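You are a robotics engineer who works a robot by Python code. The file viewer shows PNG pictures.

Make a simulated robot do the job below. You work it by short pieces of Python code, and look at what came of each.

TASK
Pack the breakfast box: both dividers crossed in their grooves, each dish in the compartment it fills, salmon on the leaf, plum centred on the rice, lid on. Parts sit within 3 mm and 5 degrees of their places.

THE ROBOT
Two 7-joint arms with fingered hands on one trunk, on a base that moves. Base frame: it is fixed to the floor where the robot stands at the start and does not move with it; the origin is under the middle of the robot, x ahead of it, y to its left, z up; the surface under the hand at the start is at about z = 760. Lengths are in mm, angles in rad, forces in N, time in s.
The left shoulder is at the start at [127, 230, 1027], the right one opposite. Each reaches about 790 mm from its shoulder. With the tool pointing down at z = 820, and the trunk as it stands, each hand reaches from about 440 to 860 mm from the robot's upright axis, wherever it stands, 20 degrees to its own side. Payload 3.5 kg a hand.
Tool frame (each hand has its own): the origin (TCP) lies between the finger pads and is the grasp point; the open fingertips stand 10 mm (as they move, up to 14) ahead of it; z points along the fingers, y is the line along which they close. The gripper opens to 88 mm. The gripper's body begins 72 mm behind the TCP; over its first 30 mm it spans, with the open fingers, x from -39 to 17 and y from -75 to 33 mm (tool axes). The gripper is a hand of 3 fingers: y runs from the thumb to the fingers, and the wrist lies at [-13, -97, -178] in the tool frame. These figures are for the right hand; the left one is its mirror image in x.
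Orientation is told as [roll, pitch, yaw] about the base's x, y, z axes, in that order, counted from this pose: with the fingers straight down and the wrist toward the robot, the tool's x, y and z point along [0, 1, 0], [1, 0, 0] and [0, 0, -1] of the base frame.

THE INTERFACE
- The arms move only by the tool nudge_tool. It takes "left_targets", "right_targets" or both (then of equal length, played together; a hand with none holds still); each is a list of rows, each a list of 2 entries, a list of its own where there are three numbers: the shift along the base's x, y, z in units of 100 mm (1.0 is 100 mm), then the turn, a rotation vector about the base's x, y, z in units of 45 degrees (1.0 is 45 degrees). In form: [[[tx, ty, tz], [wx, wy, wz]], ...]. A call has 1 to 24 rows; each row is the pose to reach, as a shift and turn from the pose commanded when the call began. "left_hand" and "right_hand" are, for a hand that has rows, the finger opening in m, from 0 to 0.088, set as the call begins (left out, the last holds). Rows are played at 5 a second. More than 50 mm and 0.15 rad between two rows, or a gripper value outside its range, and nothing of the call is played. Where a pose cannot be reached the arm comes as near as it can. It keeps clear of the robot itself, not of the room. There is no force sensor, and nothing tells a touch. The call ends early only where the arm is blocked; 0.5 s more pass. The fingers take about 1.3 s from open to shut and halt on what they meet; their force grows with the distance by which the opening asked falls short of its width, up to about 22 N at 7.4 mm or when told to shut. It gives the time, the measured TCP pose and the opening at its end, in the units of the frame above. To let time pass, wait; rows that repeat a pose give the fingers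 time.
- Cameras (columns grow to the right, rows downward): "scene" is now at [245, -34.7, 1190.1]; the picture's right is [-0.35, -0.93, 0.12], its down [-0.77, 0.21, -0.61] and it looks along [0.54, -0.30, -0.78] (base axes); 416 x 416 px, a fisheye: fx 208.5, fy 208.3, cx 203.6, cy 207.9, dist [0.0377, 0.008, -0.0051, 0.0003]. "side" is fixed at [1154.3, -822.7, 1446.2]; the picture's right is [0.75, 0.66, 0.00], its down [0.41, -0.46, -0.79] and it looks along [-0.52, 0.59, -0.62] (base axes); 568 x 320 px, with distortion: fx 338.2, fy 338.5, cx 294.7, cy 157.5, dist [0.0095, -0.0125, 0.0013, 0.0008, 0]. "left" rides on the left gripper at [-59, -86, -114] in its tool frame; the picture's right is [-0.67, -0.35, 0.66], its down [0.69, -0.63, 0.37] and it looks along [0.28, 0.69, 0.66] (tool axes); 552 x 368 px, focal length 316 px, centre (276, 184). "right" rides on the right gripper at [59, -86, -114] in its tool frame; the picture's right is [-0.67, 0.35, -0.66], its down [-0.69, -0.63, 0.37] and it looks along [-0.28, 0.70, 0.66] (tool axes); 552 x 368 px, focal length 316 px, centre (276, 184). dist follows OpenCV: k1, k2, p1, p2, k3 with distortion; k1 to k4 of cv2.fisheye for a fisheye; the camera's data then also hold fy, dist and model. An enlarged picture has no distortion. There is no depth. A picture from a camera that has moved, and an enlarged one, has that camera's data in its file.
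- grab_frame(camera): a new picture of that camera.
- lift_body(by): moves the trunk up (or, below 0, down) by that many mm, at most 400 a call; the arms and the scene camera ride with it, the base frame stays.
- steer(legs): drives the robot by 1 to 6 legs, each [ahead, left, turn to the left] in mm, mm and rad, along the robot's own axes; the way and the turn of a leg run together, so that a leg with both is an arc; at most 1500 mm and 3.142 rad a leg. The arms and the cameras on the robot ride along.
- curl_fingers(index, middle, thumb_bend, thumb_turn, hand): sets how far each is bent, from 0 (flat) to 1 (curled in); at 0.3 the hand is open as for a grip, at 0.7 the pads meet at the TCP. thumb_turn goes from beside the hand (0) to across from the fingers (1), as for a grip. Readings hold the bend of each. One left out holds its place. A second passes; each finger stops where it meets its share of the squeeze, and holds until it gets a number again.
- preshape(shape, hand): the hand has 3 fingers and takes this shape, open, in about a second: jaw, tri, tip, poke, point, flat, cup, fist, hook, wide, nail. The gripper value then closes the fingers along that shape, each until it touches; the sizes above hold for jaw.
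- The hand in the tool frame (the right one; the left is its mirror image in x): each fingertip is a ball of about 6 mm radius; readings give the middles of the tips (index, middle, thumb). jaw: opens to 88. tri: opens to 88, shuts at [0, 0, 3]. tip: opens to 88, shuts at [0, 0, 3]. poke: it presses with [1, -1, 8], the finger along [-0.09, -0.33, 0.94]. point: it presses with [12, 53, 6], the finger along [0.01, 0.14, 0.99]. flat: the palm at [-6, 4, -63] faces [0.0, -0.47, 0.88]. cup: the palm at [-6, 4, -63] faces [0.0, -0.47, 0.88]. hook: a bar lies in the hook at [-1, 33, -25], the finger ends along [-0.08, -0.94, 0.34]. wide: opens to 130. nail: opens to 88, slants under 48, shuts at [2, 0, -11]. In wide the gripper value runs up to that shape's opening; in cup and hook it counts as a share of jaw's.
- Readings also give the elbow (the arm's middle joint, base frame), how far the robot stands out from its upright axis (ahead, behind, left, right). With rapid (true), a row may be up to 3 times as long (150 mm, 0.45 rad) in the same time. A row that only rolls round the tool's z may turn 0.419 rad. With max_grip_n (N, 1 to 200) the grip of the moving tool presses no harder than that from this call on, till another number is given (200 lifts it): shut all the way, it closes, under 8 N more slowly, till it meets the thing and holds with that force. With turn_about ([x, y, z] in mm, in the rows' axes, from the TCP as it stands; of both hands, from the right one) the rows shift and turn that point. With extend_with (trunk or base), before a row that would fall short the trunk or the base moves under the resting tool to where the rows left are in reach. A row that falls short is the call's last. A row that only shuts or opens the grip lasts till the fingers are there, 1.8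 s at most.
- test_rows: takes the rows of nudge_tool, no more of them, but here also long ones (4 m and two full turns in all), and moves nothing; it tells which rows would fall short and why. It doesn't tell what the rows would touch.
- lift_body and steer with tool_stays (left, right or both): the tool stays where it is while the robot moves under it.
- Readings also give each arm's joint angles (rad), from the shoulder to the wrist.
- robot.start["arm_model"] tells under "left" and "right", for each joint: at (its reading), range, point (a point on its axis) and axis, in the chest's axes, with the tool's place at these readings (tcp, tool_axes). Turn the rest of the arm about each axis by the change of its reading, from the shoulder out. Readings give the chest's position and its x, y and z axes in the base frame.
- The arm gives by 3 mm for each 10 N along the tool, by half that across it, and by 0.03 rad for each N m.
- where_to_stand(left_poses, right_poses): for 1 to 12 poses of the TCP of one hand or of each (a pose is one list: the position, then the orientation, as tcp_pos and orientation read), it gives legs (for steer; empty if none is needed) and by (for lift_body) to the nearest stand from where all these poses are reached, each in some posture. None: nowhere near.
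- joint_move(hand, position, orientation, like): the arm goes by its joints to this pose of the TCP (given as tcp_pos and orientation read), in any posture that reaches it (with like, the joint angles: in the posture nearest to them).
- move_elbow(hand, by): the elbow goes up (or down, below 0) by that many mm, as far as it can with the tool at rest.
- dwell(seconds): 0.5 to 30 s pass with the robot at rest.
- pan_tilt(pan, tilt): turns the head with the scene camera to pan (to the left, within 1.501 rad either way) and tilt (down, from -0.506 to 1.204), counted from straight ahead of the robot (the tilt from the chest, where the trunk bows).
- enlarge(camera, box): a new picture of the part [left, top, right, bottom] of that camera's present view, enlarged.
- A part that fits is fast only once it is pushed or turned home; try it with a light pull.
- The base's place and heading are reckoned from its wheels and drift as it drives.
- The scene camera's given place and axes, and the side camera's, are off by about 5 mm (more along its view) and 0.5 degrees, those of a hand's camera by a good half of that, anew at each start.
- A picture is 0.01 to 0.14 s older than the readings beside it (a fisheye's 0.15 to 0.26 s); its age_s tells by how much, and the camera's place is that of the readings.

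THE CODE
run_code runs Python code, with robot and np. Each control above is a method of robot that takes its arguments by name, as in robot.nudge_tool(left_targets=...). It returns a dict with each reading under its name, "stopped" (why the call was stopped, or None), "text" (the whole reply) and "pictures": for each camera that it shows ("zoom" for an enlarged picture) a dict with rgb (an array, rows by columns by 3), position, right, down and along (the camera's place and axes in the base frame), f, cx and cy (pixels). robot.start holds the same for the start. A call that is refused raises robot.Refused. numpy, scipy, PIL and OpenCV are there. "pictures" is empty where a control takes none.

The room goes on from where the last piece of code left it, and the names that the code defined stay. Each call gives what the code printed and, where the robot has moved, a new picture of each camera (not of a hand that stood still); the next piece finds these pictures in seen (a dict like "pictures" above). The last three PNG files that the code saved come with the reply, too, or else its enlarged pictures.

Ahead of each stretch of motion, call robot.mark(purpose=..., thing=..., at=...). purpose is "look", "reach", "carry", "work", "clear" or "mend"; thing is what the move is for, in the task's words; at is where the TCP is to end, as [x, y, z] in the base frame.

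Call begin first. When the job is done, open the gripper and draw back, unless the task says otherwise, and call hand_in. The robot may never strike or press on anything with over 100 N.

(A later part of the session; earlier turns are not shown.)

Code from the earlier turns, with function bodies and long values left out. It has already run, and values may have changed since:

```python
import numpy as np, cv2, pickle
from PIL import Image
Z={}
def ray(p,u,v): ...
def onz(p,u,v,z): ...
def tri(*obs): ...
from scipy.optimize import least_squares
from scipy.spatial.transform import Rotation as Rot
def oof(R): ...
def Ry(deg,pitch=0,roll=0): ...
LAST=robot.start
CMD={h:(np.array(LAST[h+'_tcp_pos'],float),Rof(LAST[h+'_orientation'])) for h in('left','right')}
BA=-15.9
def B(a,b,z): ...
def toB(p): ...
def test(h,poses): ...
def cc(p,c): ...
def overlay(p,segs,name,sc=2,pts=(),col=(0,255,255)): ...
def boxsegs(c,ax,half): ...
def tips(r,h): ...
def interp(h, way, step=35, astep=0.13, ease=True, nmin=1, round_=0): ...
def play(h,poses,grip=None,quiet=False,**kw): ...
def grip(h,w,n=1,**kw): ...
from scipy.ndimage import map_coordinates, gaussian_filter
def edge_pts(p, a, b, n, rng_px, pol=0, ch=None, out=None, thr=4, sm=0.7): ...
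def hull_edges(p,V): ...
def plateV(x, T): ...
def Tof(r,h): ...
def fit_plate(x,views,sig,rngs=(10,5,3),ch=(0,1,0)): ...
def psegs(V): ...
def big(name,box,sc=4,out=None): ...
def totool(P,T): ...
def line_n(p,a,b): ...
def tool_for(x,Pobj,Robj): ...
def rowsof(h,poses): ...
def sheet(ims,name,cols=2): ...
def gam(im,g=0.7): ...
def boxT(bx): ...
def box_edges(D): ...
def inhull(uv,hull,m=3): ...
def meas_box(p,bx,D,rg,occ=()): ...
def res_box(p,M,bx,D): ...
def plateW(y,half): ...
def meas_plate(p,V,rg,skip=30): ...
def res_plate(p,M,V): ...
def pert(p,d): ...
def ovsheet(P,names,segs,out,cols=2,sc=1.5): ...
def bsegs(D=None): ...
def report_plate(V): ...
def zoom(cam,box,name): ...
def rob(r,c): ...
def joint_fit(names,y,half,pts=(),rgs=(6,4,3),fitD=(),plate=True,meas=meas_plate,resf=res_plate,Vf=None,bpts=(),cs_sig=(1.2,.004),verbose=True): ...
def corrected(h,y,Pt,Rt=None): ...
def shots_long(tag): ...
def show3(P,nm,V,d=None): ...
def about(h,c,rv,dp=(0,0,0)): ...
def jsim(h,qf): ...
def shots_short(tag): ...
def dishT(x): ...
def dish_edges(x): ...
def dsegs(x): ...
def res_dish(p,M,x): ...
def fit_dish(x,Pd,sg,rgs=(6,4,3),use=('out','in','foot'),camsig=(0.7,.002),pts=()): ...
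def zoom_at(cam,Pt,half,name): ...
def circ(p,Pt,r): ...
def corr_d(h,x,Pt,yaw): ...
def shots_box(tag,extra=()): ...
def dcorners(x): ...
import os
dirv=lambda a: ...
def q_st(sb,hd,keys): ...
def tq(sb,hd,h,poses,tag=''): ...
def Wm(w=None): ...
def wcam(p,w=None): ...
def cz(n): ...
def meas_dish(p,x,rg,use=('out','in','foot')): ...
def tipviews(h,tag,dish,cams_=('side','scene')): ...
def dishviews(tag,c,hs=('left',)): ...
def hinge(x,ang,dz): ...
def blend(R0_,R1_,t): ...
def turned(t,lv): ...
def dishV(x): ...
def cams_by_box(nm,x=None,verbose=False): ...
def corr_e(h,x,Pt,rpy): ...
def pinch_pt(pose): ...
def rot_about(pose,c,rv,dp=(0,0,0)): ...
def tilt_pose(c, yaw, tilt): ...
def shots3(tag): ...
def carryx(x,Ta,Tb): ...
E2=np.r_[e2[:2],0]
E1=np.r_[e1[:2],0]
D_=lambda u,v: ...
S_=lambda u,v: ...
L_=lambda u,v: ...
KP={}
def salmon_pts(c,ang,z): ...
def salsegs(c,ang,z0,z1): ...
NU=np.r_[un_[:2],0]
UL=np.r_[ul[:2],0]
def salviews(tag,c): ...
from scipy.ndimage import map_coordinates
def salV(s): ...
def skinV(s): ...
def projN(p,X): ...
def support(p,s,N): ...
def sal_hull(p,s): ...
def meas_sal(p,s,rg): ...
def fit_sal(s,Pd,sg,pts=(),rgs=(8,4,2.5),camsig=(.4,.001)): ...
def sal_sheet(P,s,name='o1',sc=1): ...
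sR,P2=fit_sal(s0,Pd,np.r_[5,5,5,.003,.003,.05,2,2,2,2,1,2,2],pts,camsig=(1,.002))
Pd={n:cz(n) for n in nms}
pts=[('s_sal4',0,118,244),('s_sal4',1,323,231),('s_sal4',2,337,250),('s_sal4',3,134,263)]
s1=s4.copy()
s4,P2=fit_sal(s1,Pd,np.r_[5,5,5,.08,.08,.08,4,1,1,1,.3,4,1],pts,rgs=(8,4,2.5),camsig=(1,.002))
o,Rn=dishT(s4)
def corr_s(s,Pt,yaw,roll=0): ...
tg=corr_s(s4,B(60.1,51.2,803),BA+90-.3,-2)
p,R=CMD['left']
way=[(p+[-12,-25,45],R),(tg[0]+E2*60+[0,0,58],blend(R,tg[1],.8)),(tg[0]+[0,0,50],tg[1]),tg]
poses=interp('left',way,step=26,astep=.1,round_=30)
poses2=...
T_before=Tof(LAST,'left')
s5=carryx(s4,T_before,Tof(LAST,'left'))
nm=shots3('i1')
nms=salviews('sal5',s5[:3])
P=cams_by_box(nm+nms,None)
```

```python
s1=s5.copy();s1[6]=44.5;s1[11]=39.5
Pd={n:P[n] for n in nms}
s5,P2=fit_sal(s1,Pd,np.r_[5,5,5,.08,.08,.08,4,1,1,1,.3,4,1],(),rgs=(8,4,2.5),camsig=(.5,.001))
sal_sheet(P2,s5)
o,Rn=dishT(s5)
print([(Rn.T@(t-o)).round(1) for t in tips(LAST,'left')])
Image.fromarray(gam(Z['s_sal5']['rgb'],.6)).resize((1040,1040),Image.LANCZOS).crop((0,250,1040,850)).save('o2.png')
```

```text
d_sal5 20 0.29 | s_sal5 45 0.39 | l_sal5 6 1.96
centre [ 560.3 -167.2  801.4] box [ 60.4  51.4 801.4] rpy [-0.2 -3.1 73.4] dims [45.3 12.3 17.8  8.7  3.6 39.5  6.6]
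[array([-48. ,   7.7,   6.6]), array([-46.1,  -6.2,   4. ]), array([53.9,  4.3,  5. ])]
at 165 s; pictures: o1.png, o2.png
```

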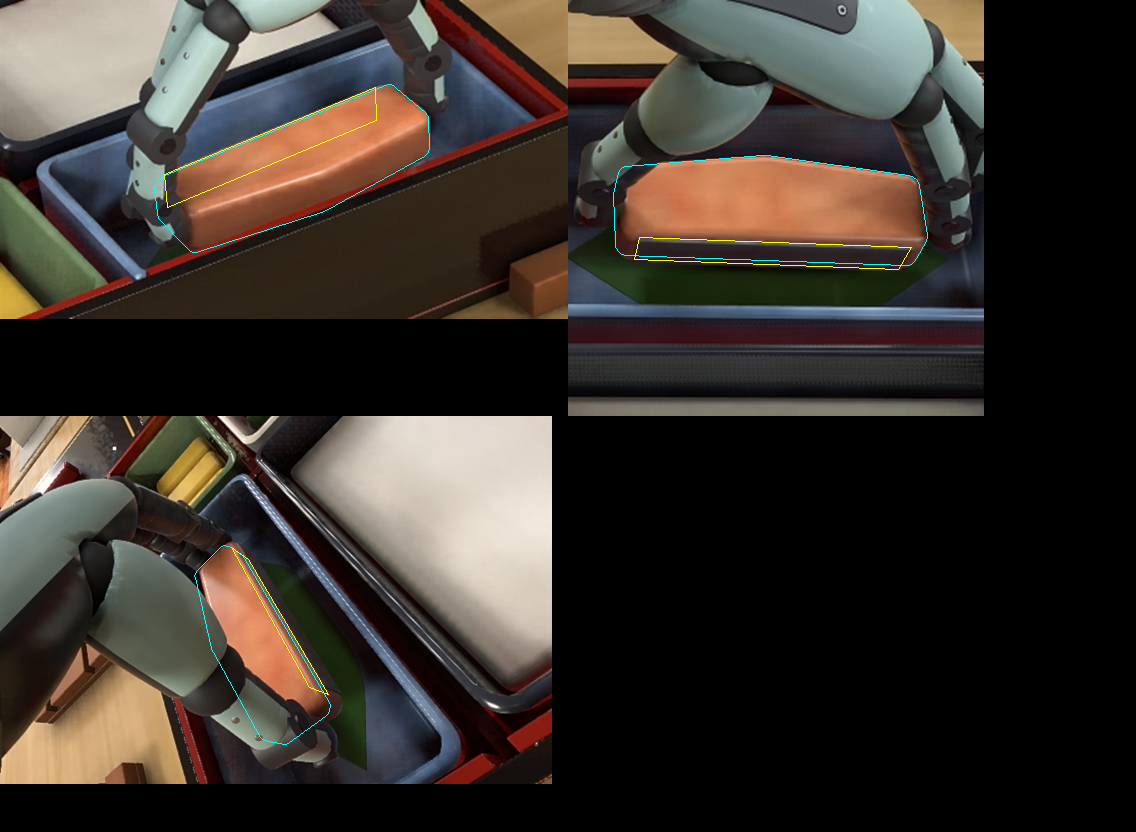

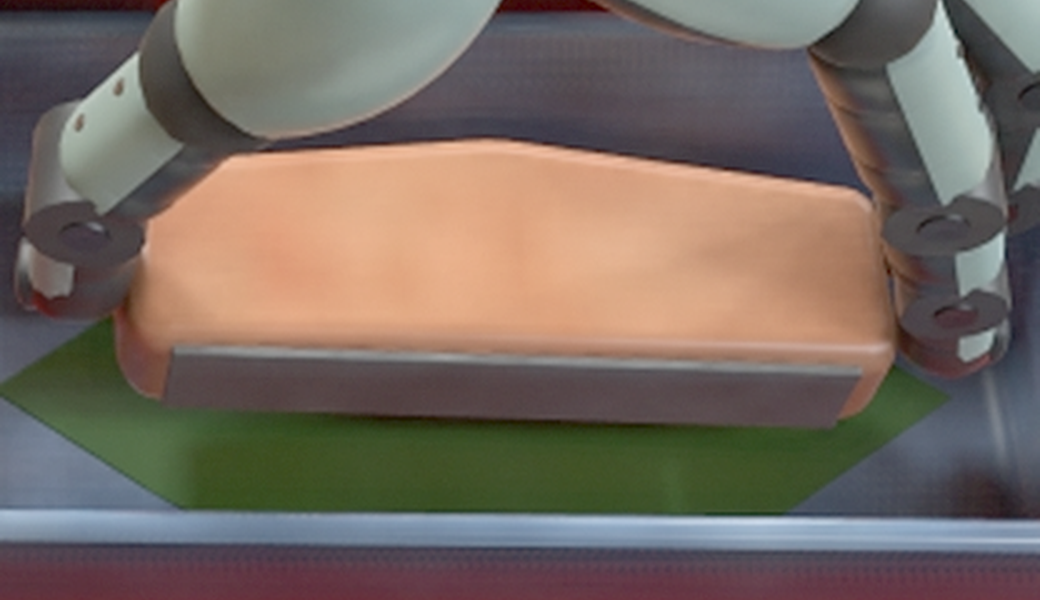

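```python
tg=corr_s(s5,B(60.1,51.2,786.3),BA+90-.3,0)
poses=interp('left',[tg],step=8,astep=.05)
T_before=Tof(LAST,'left')
r=play('left',poses+[tg])
s6=carryx(s5,T_before,Tof(LAST,'left'));print(toB(s6[:3]),Rot.from_rotvec(s6[3:6]).as_euler('xyz',degrees=True))
nm=shots3('i2');nms=salviews('sal6',s6[:3])
P=cams_by_box(nm+nms,None)
s6,P2=fit_sal(s6,{n:P[n] for n in nms},np.r_[3,3,2,.04,.04,.04,3,.5,.5,.5,.3,3,.5],(),rgs=(8,4,2.5),camsig=(.5,.001))
sal_sheet(P2,s6)
```

```text
t 166.0 stopped None
left [555.3, -162.7, 792.4] [-1.95, -2.01, -105.77] open 91.6 q [1.45, 0.72, -1.01, 1.88, 1.76, -1.25, 0.28] tips [[-5.1, 51.2, 1.6], [8.5, 49.4, 2.8], [0.1, -50.0, 0.0]]
chest [193.9, 31.3, 1011.0] base [131.7, 58.8, -0.395]
[ 57.39  51.1  786.02] [-0.23  0.15 73.78]
d_sal6 6 0.31 | s_sal6 56 0.26 | l_sal6 10 0.26
centre [ 558.3 -166.   786.8] box [ 58.2  52.  786.8] rpy [-0.4  0.8 73.5] dims [45.1 12.3 17.9  8.8  3.6 39.5  6.6]
at 166 s; pictures: scene, left, side, o1.png
```

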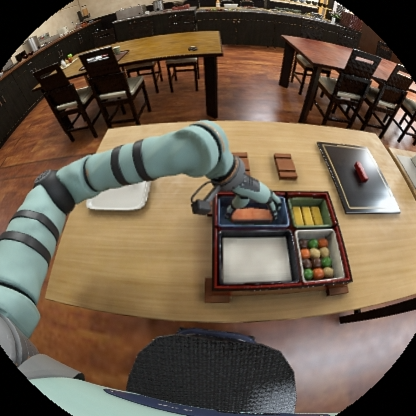

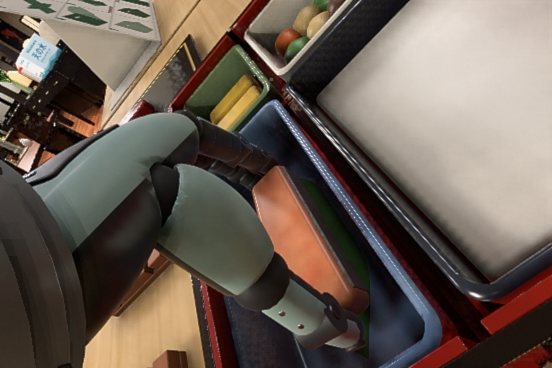

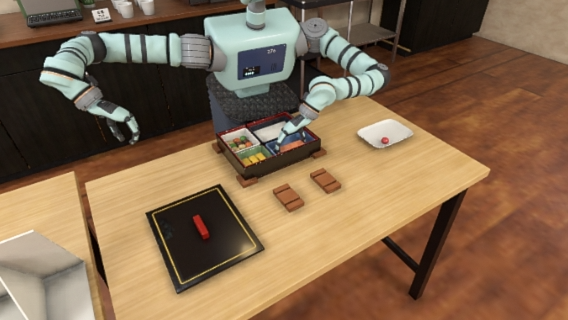

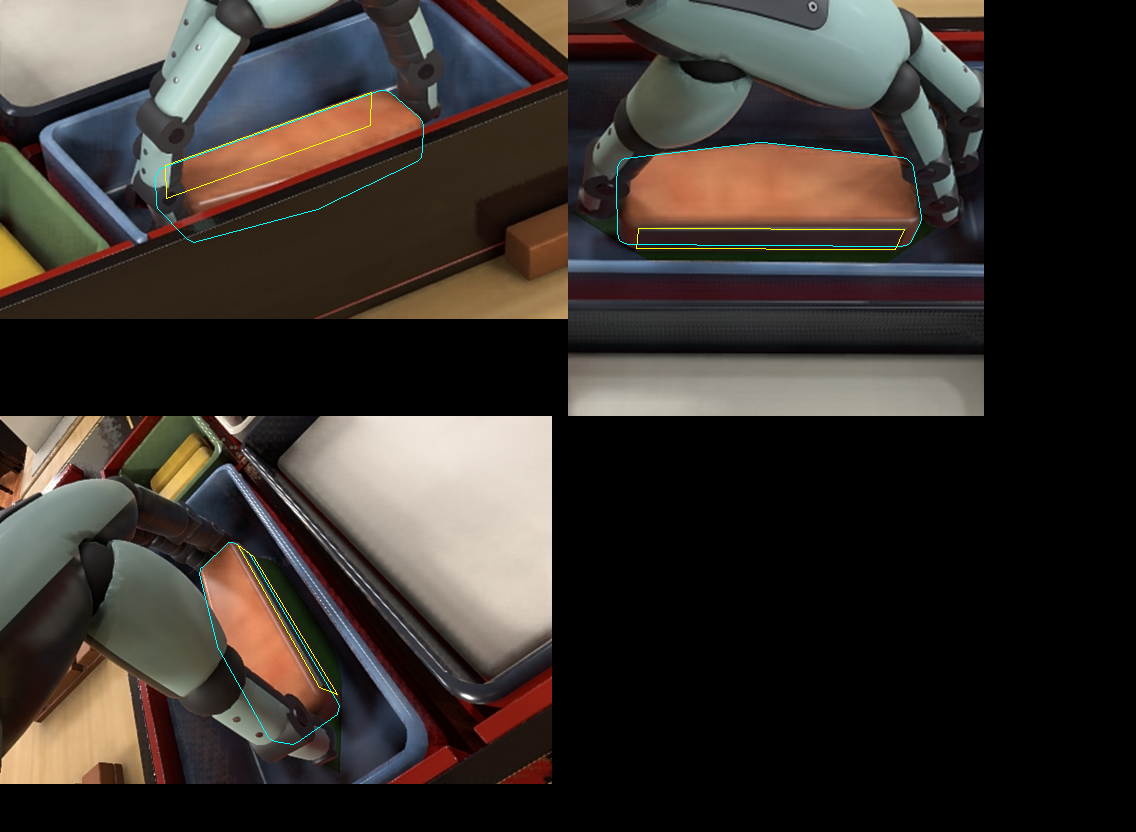

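```python
p,R=CMD['left'];w=(p+E1*0.7-E2*0.7+[0,0,-1],R)
robot.mark(purpose='clear',thing='salmon',at=(p+[0,0,60]).tolist())
r=play('left',[w]*3,0.108)
nm=shots3('i3');nms=salviews('sal7',s6[:3])
P=cams_by_box(nm+nms,None)
sheet([gam(Z[n]['rgb'],.7) for n in nms],'o2')
```

```text
t 167.0 stopped None
left [557.4, -164.1, 791.5] [-2.06, -1.95, -105.71] open 101.6 q [1.45, 0.72, -1.01, 1.87, 1.75, -1.25, 0.27] tips [[-5.1, 57.2, -0.9], [9.2, 58.5, -0.9], [-0.4, -59.3, -2.9]]
chest [194.0, 31.1, 1010.9] base [131.7, 58.8, -0.395]
at 167 s; pictures: scene, left, side, o2.png
```

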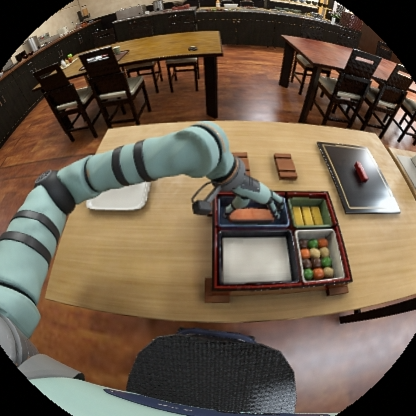

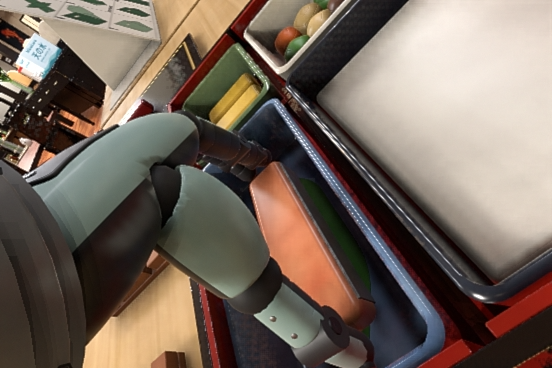

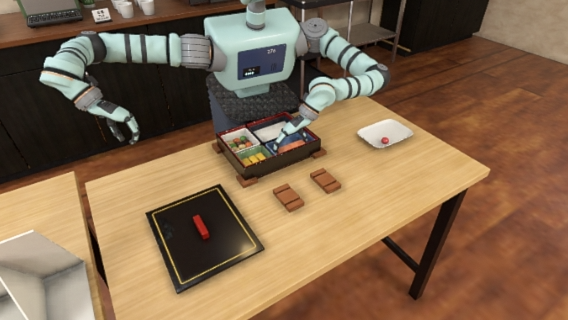

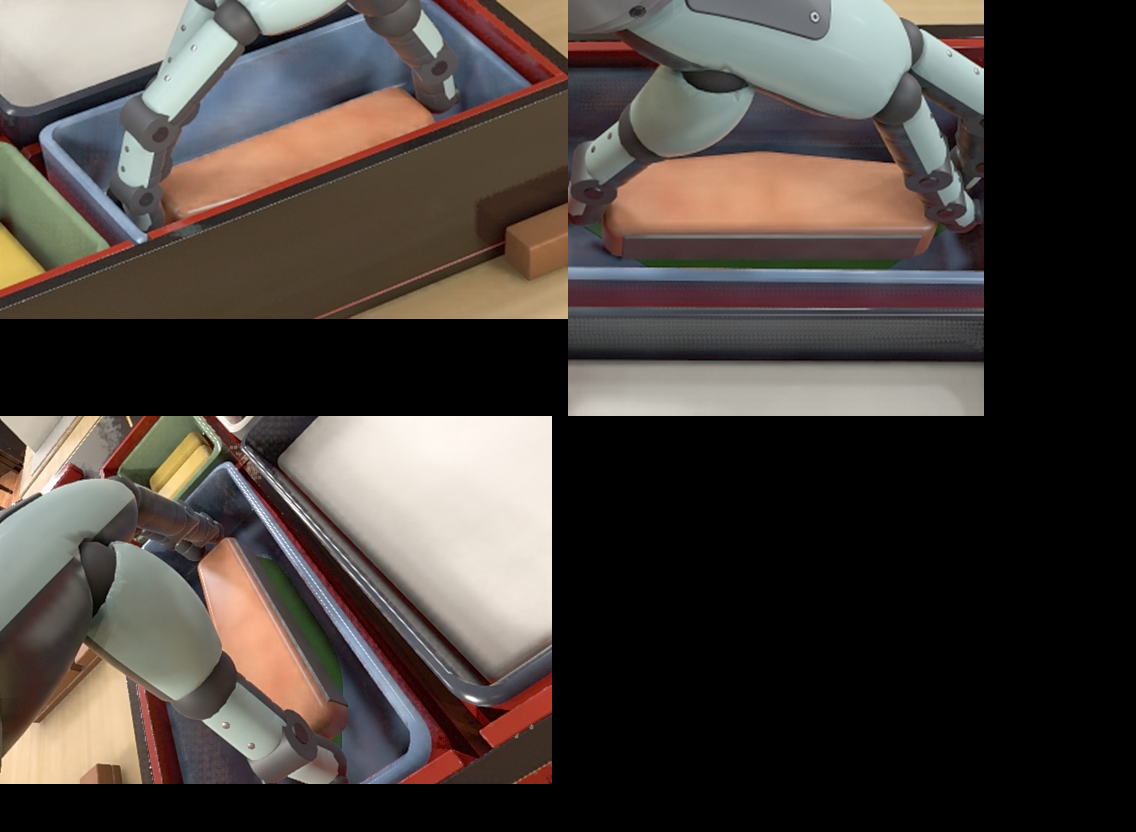

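```python
zoom_at('scene',s6[:3],36,'s_sal7w');nms=salviews('sal7',s6[:3])
P=cams_by_box(nm+nms+['s_sal7w'],None)
s1=sR.copy();s1[:6]=s6[:6];s1[2]=786
s7,P2=fit_sal(s1,{n:P[n] for n in nms+['s_sal7w']},np.r_[3,3,1,.01,.01,.04,2,.5,.5,.3,.3,2,.5],(),rgs=(8,4,2.5),camsig=(.5,.001))
sal_sheet(P2,s7)
zoom_at('side',KP['plum'],8,'d_plum');zoom_at('scene',KP['plum'],8,'s_plum')
sheet([gam(Z['s_sal7w']['rgb'],.6),Z['d_plum']['rgb'],Z['s_plum']['rgb']],'o2')
```

```text
d_sal7 7 0.44 | s_sal7 54 0.29 | l_sal7 9 0.59 | s_sal7w 41 0.24
centre [ 559.  -166.2  786.1] box [ 58.9  52.  786.1] rpy [-0.4  0.7 73.4] dims [49.9 11.6 17.4  8.8  3.6 46.   6.7]
at 167 s; pictures: o1.png, o2.png
```

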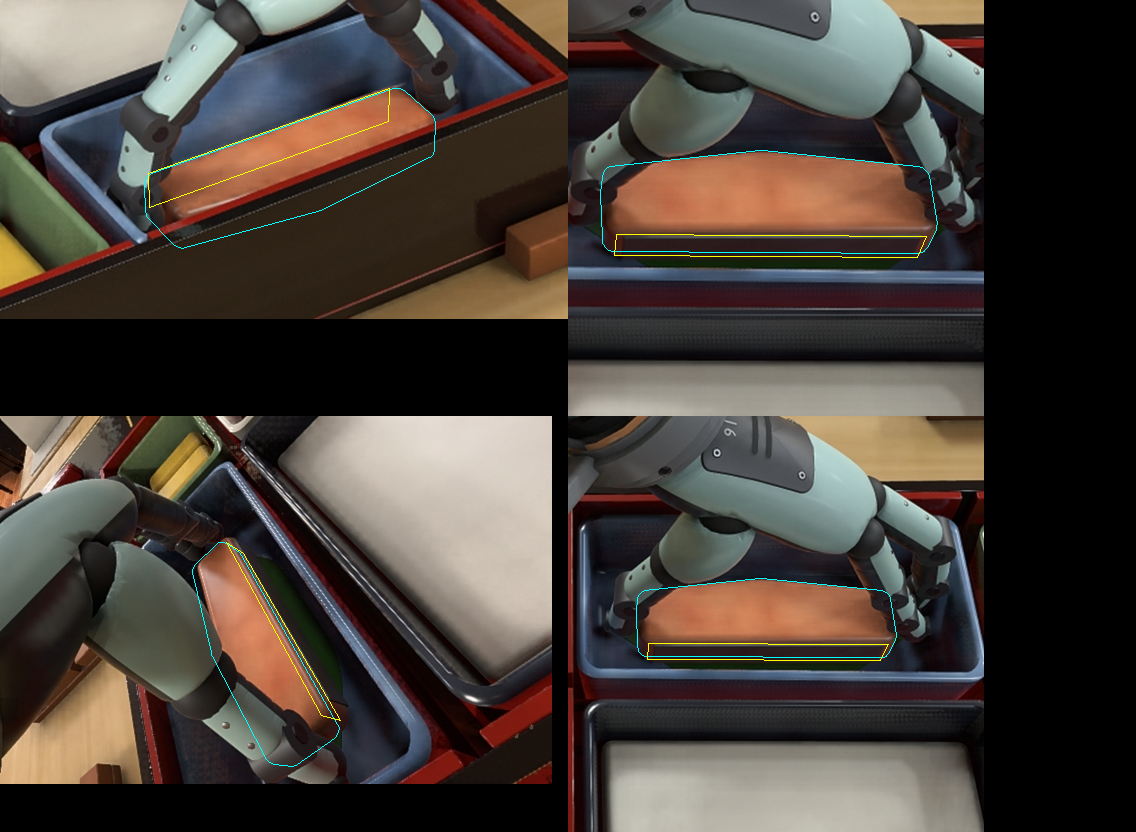

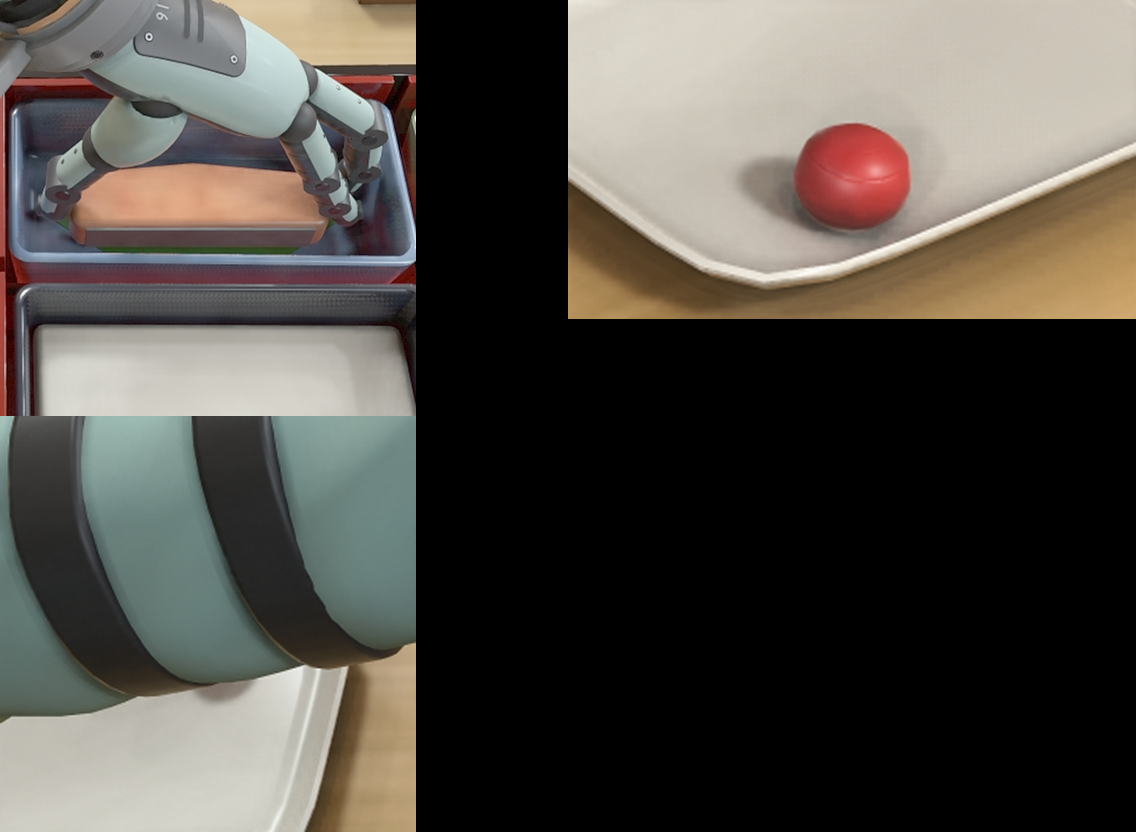

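```python
p,R=CMD['left'];PL=KP['plum'].copy();Rp=Ry(-103)
t_=test('left',[(np.r_[PL[:2],815],Rp),(np.r_[PL[:2],780],Rp),(np.r_[PL[:2],860],Rp),(B(-40,50,860),Ry(-103)),(B(-40,50,800),Ry(-103))])
```

```text
every row is in reach
left fingertips at the last pose, as now bent (base frame): [[446.0, -195.0, 804.0], [459.0, -198.0, 804.0], [478.0, -81.0, 806.0]]
at 167 s; pictures: scene, side
```

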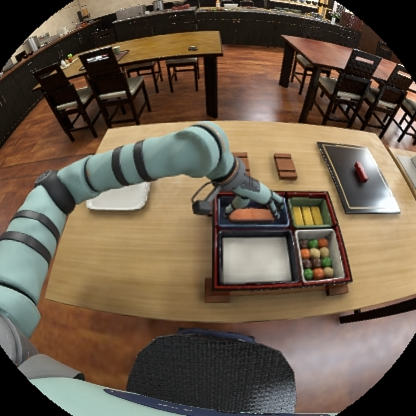

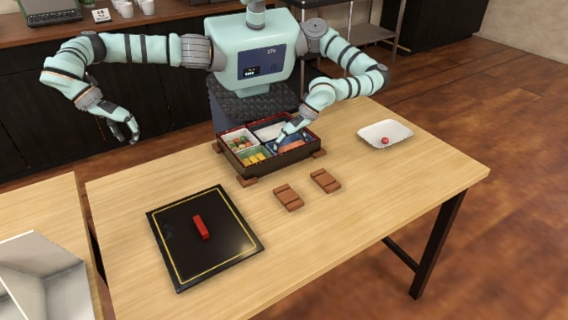

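```python
p,R=CMD['left']
r=play('left',[(p+[0,0,z],R) for z in (2,7,18,35,52)],0.110)
robot.mark(purpose='reach',thing='plum',at=[PL[0],PL[1],780])
hov=(np.r_[PL[:2]-NU[:2]*1.5,812],Rp)
poses=interp('left',[(p+[35,45,66],blend(R,Rp,.3)),(hov[0]+[-20,-25,35],Rp),hov],step=42,round_=40)
r=play('left',poses+[hov],0.046)
nm=shots3('j1');zoom('scene',[205,175,295,245],'s_j1B');zoom('side',[250,112,322,160],'d_j1c');zoom('scene',[205,215,305,300],'s_j1Ri')
zoom_at('side',PL+[0,0,15],14,'d_pl1');zoom_at('scene',PL+[0,0,15],14,'s_pl1')
ims=[]
for n in ['d_pl1','s_pl1','l_j1']:
    p_=cz(n);overlay(p_,sum([circ(p_,t,6) for t in tips(LAST,'left')],[])+circ(p_,PL,13),'tmp',sc=1);ims.append(np.array(Image.open('tmp.png')))
os.remove('tmp.png');sheet(ims+[Z['s_j1B']['rgb']],'o3')
```

```text
t 168.5 stopped None
left [556.0, -163.6, 844.2] [-2.06, -1.95, -105.71] open 105.1 q [1.56, 0.75, -0.98, 1.89, 1.87, -1.31, 0.33] tips [[-5.4, 59.1, -3.0], [9.0, 60.3, -3.4], [-0.2, -60.9, -5.0]]
chest [193.8, 31.1, 1010.9] base [131.7, 58.8, -0.395]
t 171.2 stopped None
left [763.2, 90.0, 816.6] [0.06, -0.17, -103.08] open 46.4 q [1.19, 1.27, -0.69, 1.54, 2.41, -1.53, -0.51] tips [[-5.0, 28.5, 3.0], [9.4, 29.4, 2.8], [-0.8, -30.0, 2.6]]
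chest [194.4, 31.2, 1009.4] base [131.7, 58.8, -0.395]
at 171 s; pictures: scene, left, side, o3.png
```

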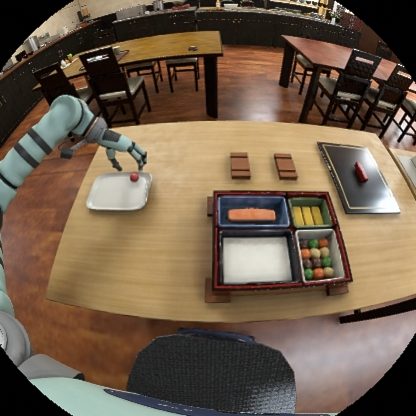

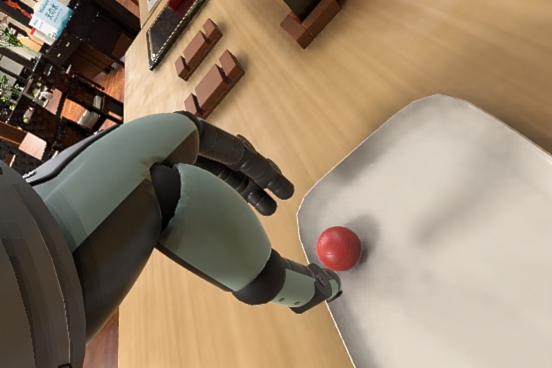

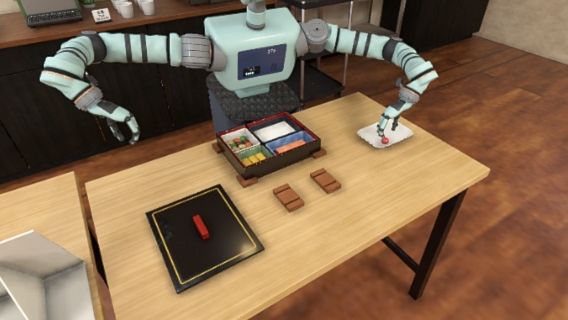

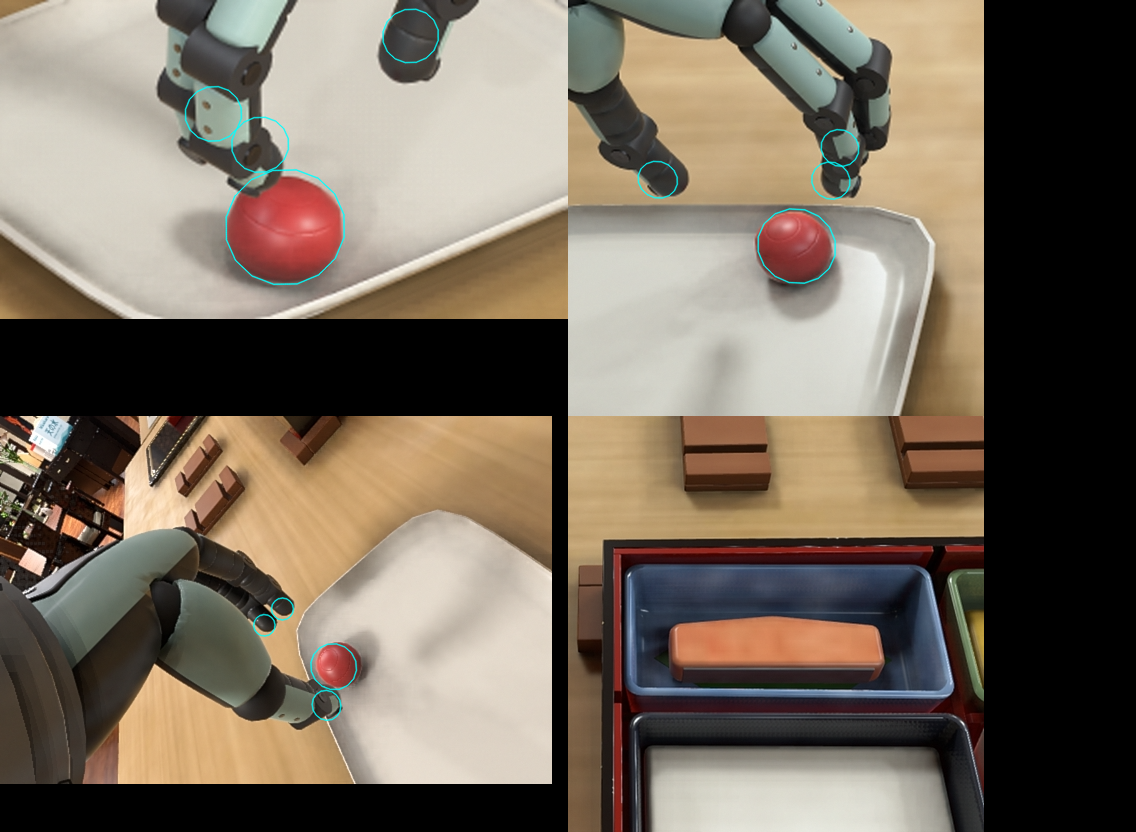

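```python
zoom_at('left',PL,60,'l_pl1')
def plum_edge(p,c,r,rg=10):
    im=gaussian_filter(p['rgb'].astype(float),(.7,.7,0));F=im[...,0]-im[...,1];Fn=F/(im.sum(2)+15)
    uv,zz=projN(p,c);rp=r*p['f']/zz[0];out=[];ts=np.arange(-rg-3,rg+3.01,.5)
    for a in np.linspace(0,2*np.pi,60,endpoint=False):
        n=np.array([np.cos(a),np.sin(a)]);Q=uv[0]+(rp+ts[:,None])*n
        if Q.min()<1 or Q[:,0].max()>im.shape[1]-2 or Q[:,1].max()>im.shape[0]-2: continue
        f=map_coordinates(F,[Q[:,1],Q[:,0]],order=1);fn=map_coordinates(Fn,[Q[:,1],Q[:,0]],order=1);g=-(f[2:]-f[:-2]);i=6+np.argmax(g[5:-5])
        if i+6>=len(fn): continue
        o=[map_coordinates(im[...,k],[[Q[i+6,1]],[Q[i+6,0]]],order=1)[0] for k in range(3)]
        if fn[i-5]>.25 and fn[i+5]<.12 and o[0]>85 and o[0]>o[1]-3: out.append(Q[i])
    return np.array(out)
def fit_plum(c,Pd,ab=(12.8,11),sg=(5,5,5,1,1),rgs=(12,5)):
    z=np.r_[c,ab];z0=z.copy()
    for rg in rgs:
        E={n:plum_edge(p,z[:3],12,rg) for n,p in Pd.items()}
        def res(z,n):
            p=Pd[n];S=np.array([z[3],z[3],z[4]]);o=(np.array(p['position'])-z[:3])/S;out=[]
            for u,v in E[n]:
                d=ray(p,u,v)[1]/S;d/=np.linalg.norm(d);out.append((np.linalg.norm(np.cross(o,d))-1)*12)
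            return np.array(out)
        z=least_squares(lambda z:np.r_[np.concatenate([rob(res(z,n)/.3,1)*.3 for n in Pd]),(z-z0)/sg],z).x
    print({n:(len(E[n]),round(float(np.median(np.abs(res(z,n)))),2) if len(E[n]) else 0) for n in Pd},z.round(1),toB(z[:3]).round(1));return z,E
zp,E=fit_plum(PL,{n:cz(n) for n in ['d_plum','s_pl1','l_pl1']})
sheet([Z[n]['rgb'] for n in ['d_plum','s_pl1','l_pl1']],'o2')
P=cams_by_box(nm+['s_j1B','d_j1c','s_j1Ri'],None)
s8,P2=fit_sal(s7,{n:P[n] for n in ['s_j1B','d_j1c','s_j1L']},np.r_[3,3,.3,.003,.003,.04,2,.2,.2,.2,.2,2,.5],(),rgs=(6,4,2.5),camsig=(.3,.001))
sal_sheet({n:P2[n] for n in ['s_j1B','d_j1c']},s8,'o1',1.5)
Image.fromarray(gam(Z['s_j1Ri']['rgb'],.7)).resize((1248,1248),Image.LANCZOS).crop((0,200,1248,1100)).save('o3.png')
```

```text
{'d_plum': (31, 0.11), 's_pl1': (28, 0.59), 'l_pl1': (2, 0.99)} [762.9  87.6 775.7  12.7  11.1] [185.4 351.9 775.7]
s_j1B 68 0.40 | d_j1c 22 0.74 | s_j1L 63 0.41
centre [ 559.4 -166.5  786.1] box [ 59.4  51.9 786.1] rpy [-0.4  0.7 73.1] dims [51.7 11.6 17.4  8.8  3.6 46.   6.7]
at 171 s; pictures: o2.png, o1.png, o3.png
```

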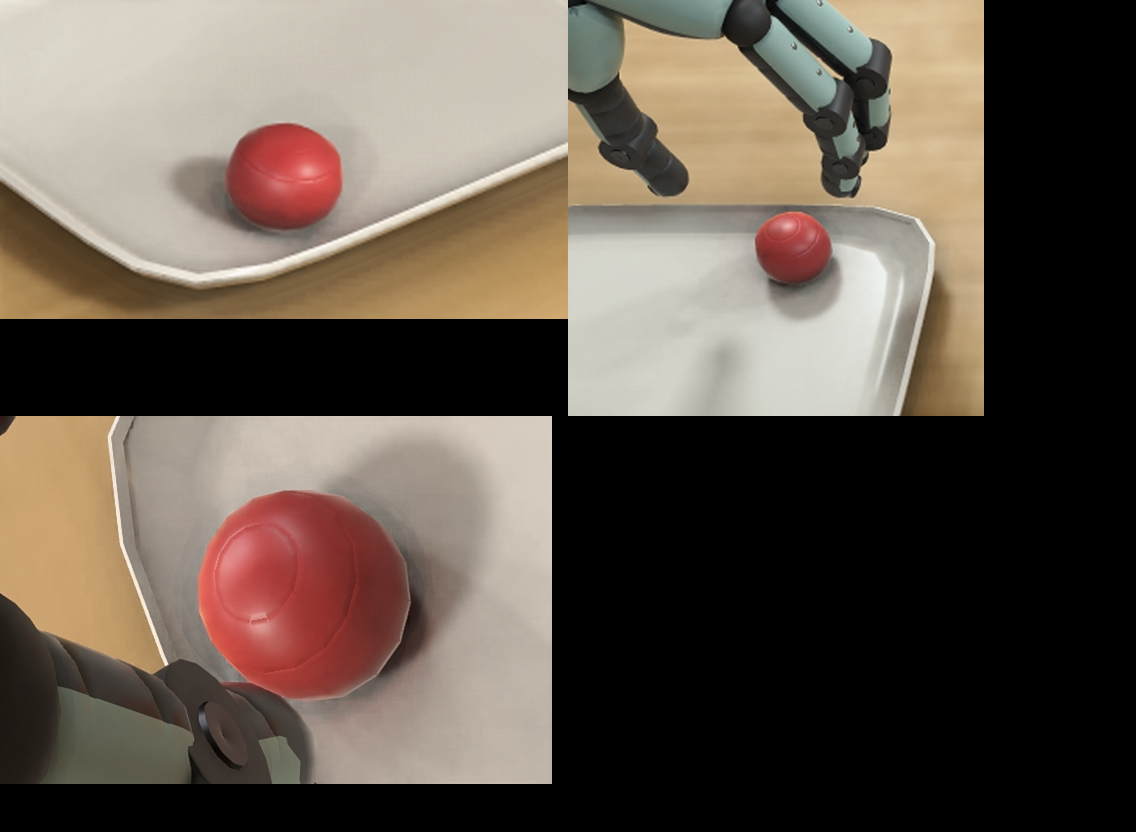

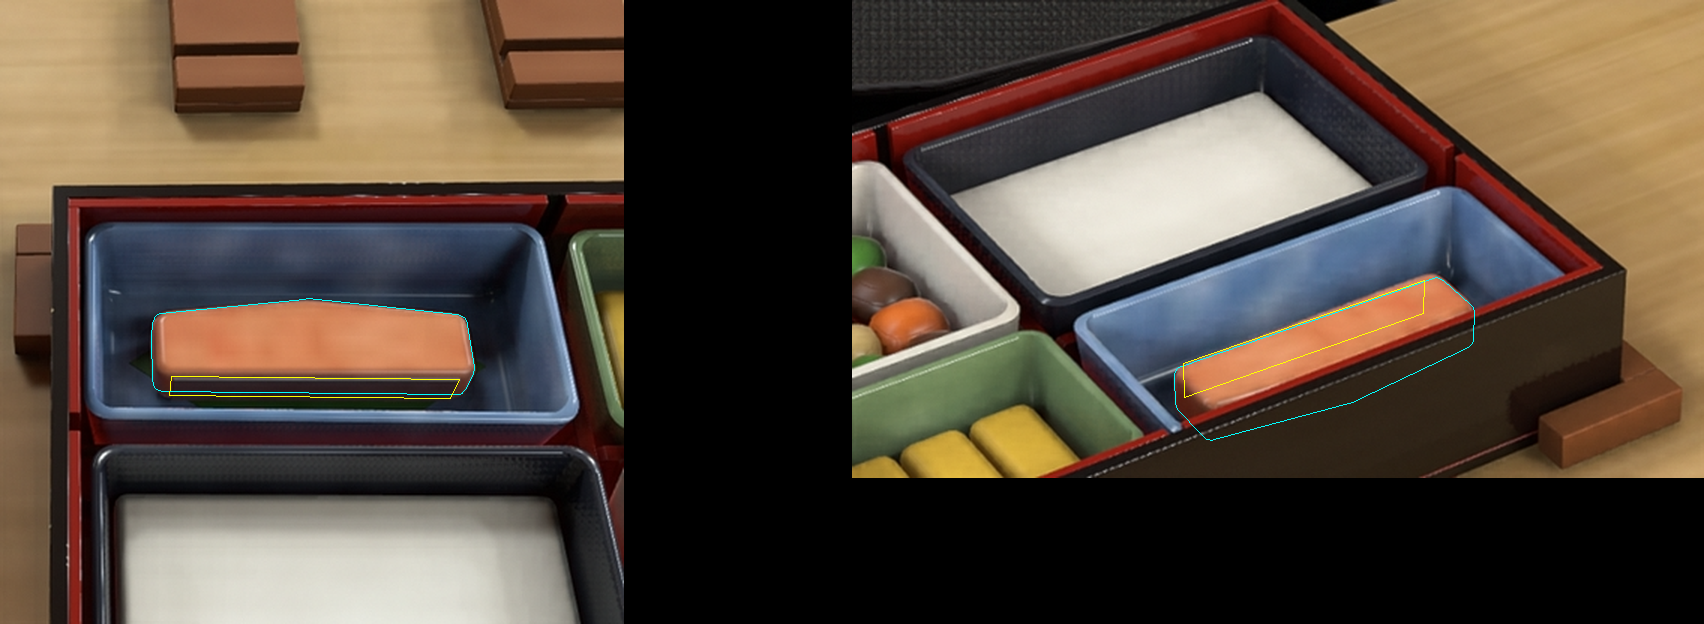

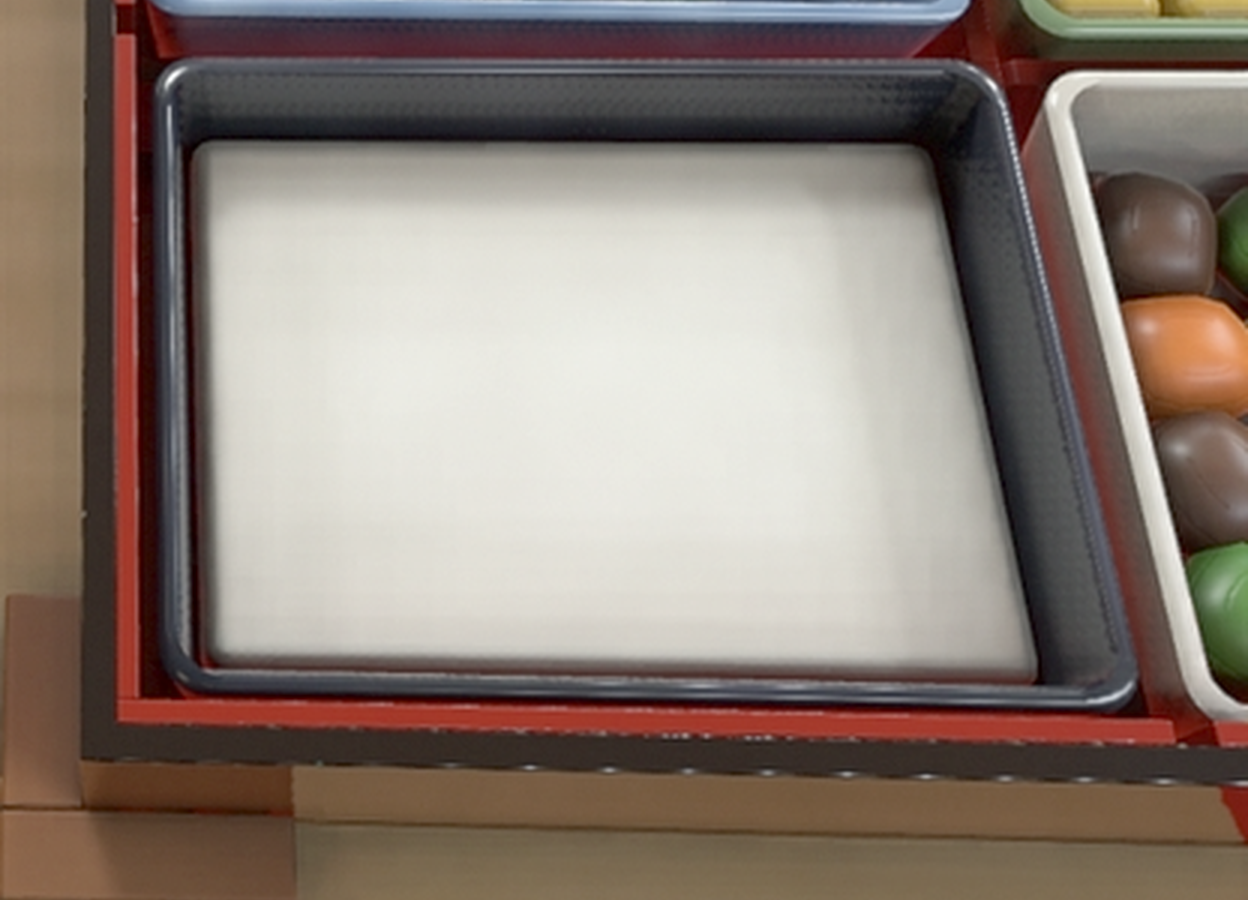

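```python
pR=P['s_j1Ri'];pD=P['d_j1c']
Sx=lambda u,v,z:toB(onz(pR,u/3-.33,(v+200)/3-.33,z))[:2].round(1)
Dx=lambda u,v,z:toB(onz(pD,u/2-.25,v/2-.25,z))[:2].round(1)
for z in (787,788.5,790):
    print(z,'far',Sx(300,141,z),Sx(850,143,z),'left',Sx(190,200,z),Sx(201,600,z),'right',Sx(944,200,z),Sx(1025,600,z),'near',Sx(300,668,z),Sx(900,680,z),'| side near',Dx(200,238,z),Dx(500,134,z),'left',Dx(570,138,z),Dx(680,234,z))
z=807.3
print('rim far',Sx(300,58,z),Sx(850,60,z),'left',Sx(155,200,z),Sx(160,600,z),'right',Sx(1030,200,z),Sx(1124,600,z),'near',Sx(300,697,z),Sx(1000,708,z))
Image.fromarray(gam(Z['d_j1c']['rgb'],.7)).resize((1136,638),Image.LANCZOS).save('o1.png')
```

```text
787 far [ 7.7 97.3] [ 8.  -3.8] left [ -4.3 118.1] [-76.2 117.6] right [ -3.2 -18.7] [-73.8 -18.2] near [-86.8 101.5] [-86.9   4.4] | side near [-90.9  11.7] [-91.9 104.5] left [-79.9 119.4] [-24. 119.]
788.5 far [ 7.  97.4] [ 7.3 -3.3] left [ -4.9 118.2] [-76.6 117.6] right [ -3.8 -18.1] [-74.2 -17.6] near [-87.2 101.6] [-87.2   4.9] | side near [-88.8  10.7] [-89.9 103.3] left [-77.9 118.2] [-22.1 117.8]
790 far [ 6.4 97.6] [ 6.6 -2.8] left [ -5.5 118.2] [-76.9 117.7] right [ -4.5 -17.5] [-74.5 -17. ] near [-87.5 101.7] [-87.5   5.4] | side near [-86.7   9.7] [-87.8 102.1] left [-75.8 117. ] [-20.2 116.6]
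rim far [15.  98.3] [15.   0.3] left [-12.8 124.9] [-81.1 124.8] right [-11.6 -25.5] [-78.4 -25.7] near [-95.4 103.2] [-94.9  -3.4]
at 171 s; pictures: o1.png
```

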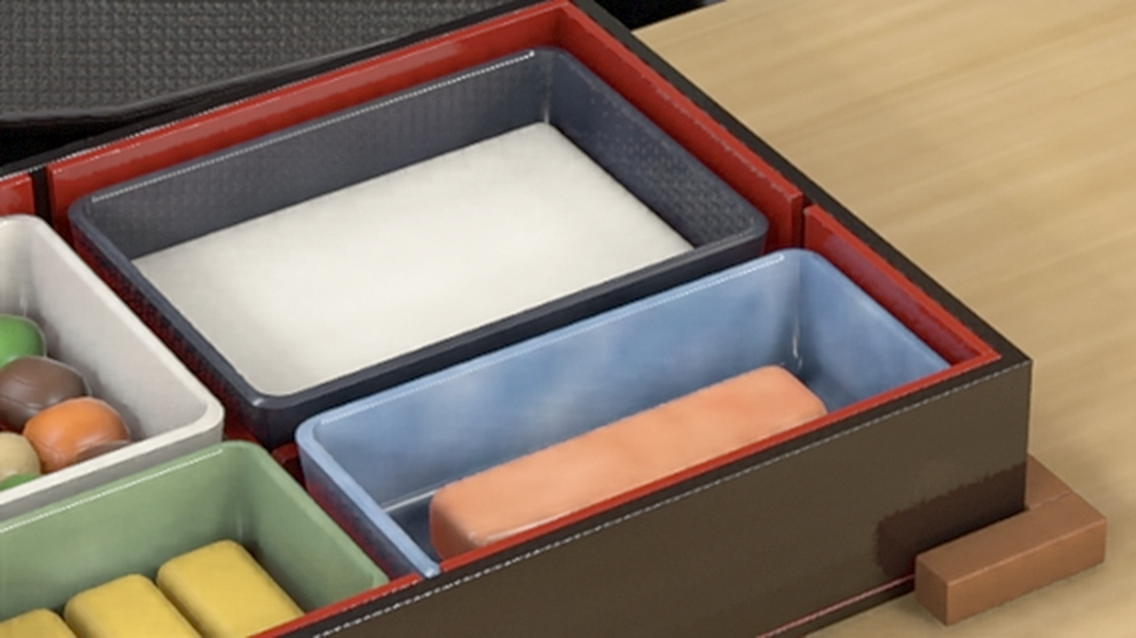

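```python
tp=tips(LAST,'left')
q,e=tri((cz('d_pl1'),406,55),(cz('s_pl1'),101,176));print(q.round(1),e,(q-tp[2]).round(1))
pl=cz('l_pl1');print(projN(pl,zp[:3]));q,e=tri((pl,304,179),(cz('d_plum'),284,177));print('plum by hand cam+side',q.round(1),e)
q2,e=tri((pl,304,179),(cz('s_pl1'),225.5,248));print('plum by hand cam+scene',q2.round(1),e)
dist=12.4*pl['f']/104.5;o,d=ray(pl,304,179);print('by size',(o+d*dist).round(1))
```

```text
[771.1 115.8 812. ] [0.7, 0.7] [ 1.8 -3.6 -1.9]
(array([[287.74, 189.48]]), array([181.35]))
plum by hand cam+side [761.5  88.1 774.4] [0.9, 0.9]
plum by hand cam+scene [761.1  88.2 776.8] [1.1, 1.1]
by size [757.9  96.6 788.5]
at 171 s; pictures: none, as the robot has not moved
```

```python
G=np.array([758.6,88.6,780.6])
poses=interp('left',[(G,Rp)],step=12)
r=play('left',poses+[poses[-1]],0.038)
def plviews(tag,c):
    zoom_at('side',c,9,'d_'+tag);zoom_at('scene',c,9,'s_'+tag);zoom_at('left',c,85,'l_'+tag);return ['d_'+tag,'s_'+tag,'l_'+tag]
nms=plviews('pl2',zp[:3]+[0,0,3])
ims=[]
for n in nms:
    p_=cz(n);p_['rgb']=gam(p_['rgb'],.75);overlay(p_,sum([circ(p_,t,6) for t in tips(LAST,'left')],[]),'tmp',sc=1);ims.append(np.array(Image.open('tmp.png')))
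os.remove('tmp.png');sheet(ims,'o3');print(tips(LAST,'left').round(1))
```

```text
t 172.6 stopped None
left [759.1, 90.6, 783.2] [0.06, -0.06, -103.08] open 38.1 q [1.11, 1.25, -0.69, 1.55, 2.35, -1.47, -0.56] tips [[-5.0, 25.3, 3.2], [9.7, 25.0, 2.8], [0.2, -24.9, 2.3]]
chest [194.3, 31.3, 1009.4] base [131.7, 58.8, -0.395]
[[748.5  67.1 780. ]
 [762.9  64.1 780.4]
 [764.9 114.8 780.9]]
at 173 s; pictures: scene, left, side, o3.png
```

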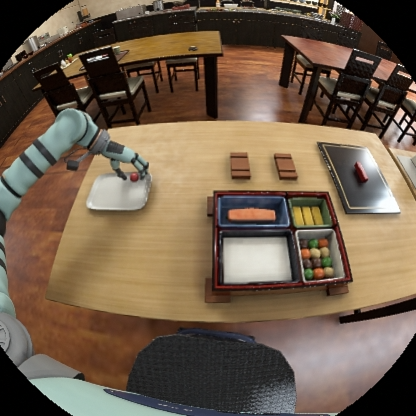

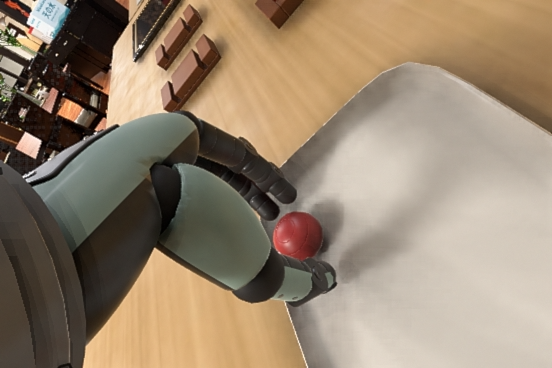

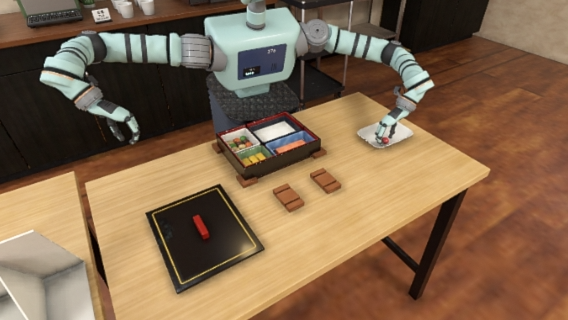

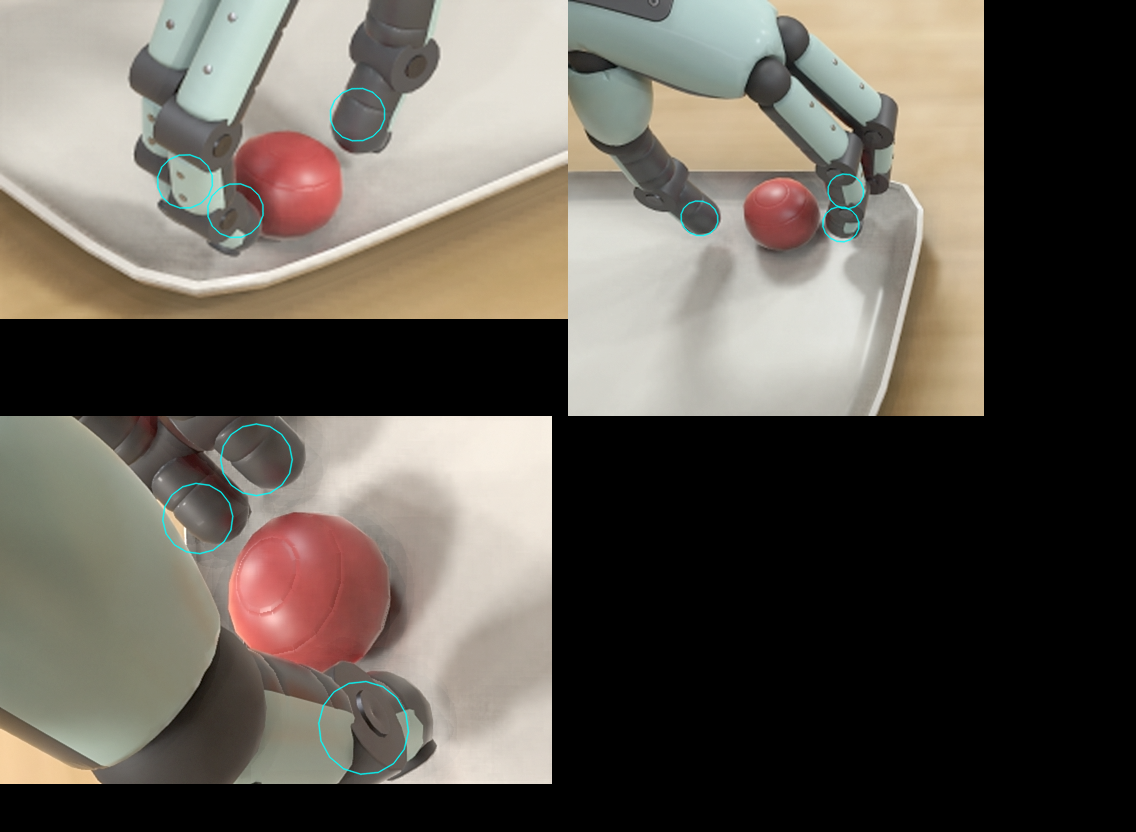

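```python
pd2,ps2,pl2=[cz(n) for n in nms]
th,e=tri((pd2,358,126),(ps2,132,216));print('thumb',th.round(1),e)
pc,e=tri((pd2,284.5,184),(ps2,213,214),(pl2,310,176));print('plum',pc.round(1),e)
ix,e=tri((ps2,274,222),(pl2,270,41));print('index',ix.round(1),e)
md,e=tri((pd2,238,224),(pl2,214,95));print('middle',md.round(1),e)
for q in (th,ix,md): d=q-pc;print((d@UL).round(1),(d@NU).round(1),d[2].round(1))
```

```text
thumb [766.5 114.3 779.4] [0.9, 0.9]
plum [761.5  88.3 775.2] [1.1, 1.9, 2.5]
index [747.9  67.2 779.6] [1.6, 1.6]
middle [762.4  63.8 777.3] [1.7, 1.7]
26.5 -0.9 4.3
-23.5 -8.6 4.4
-23.7 6.2 2.1
at 173 s; pictures: none, as the robot has not moved
```

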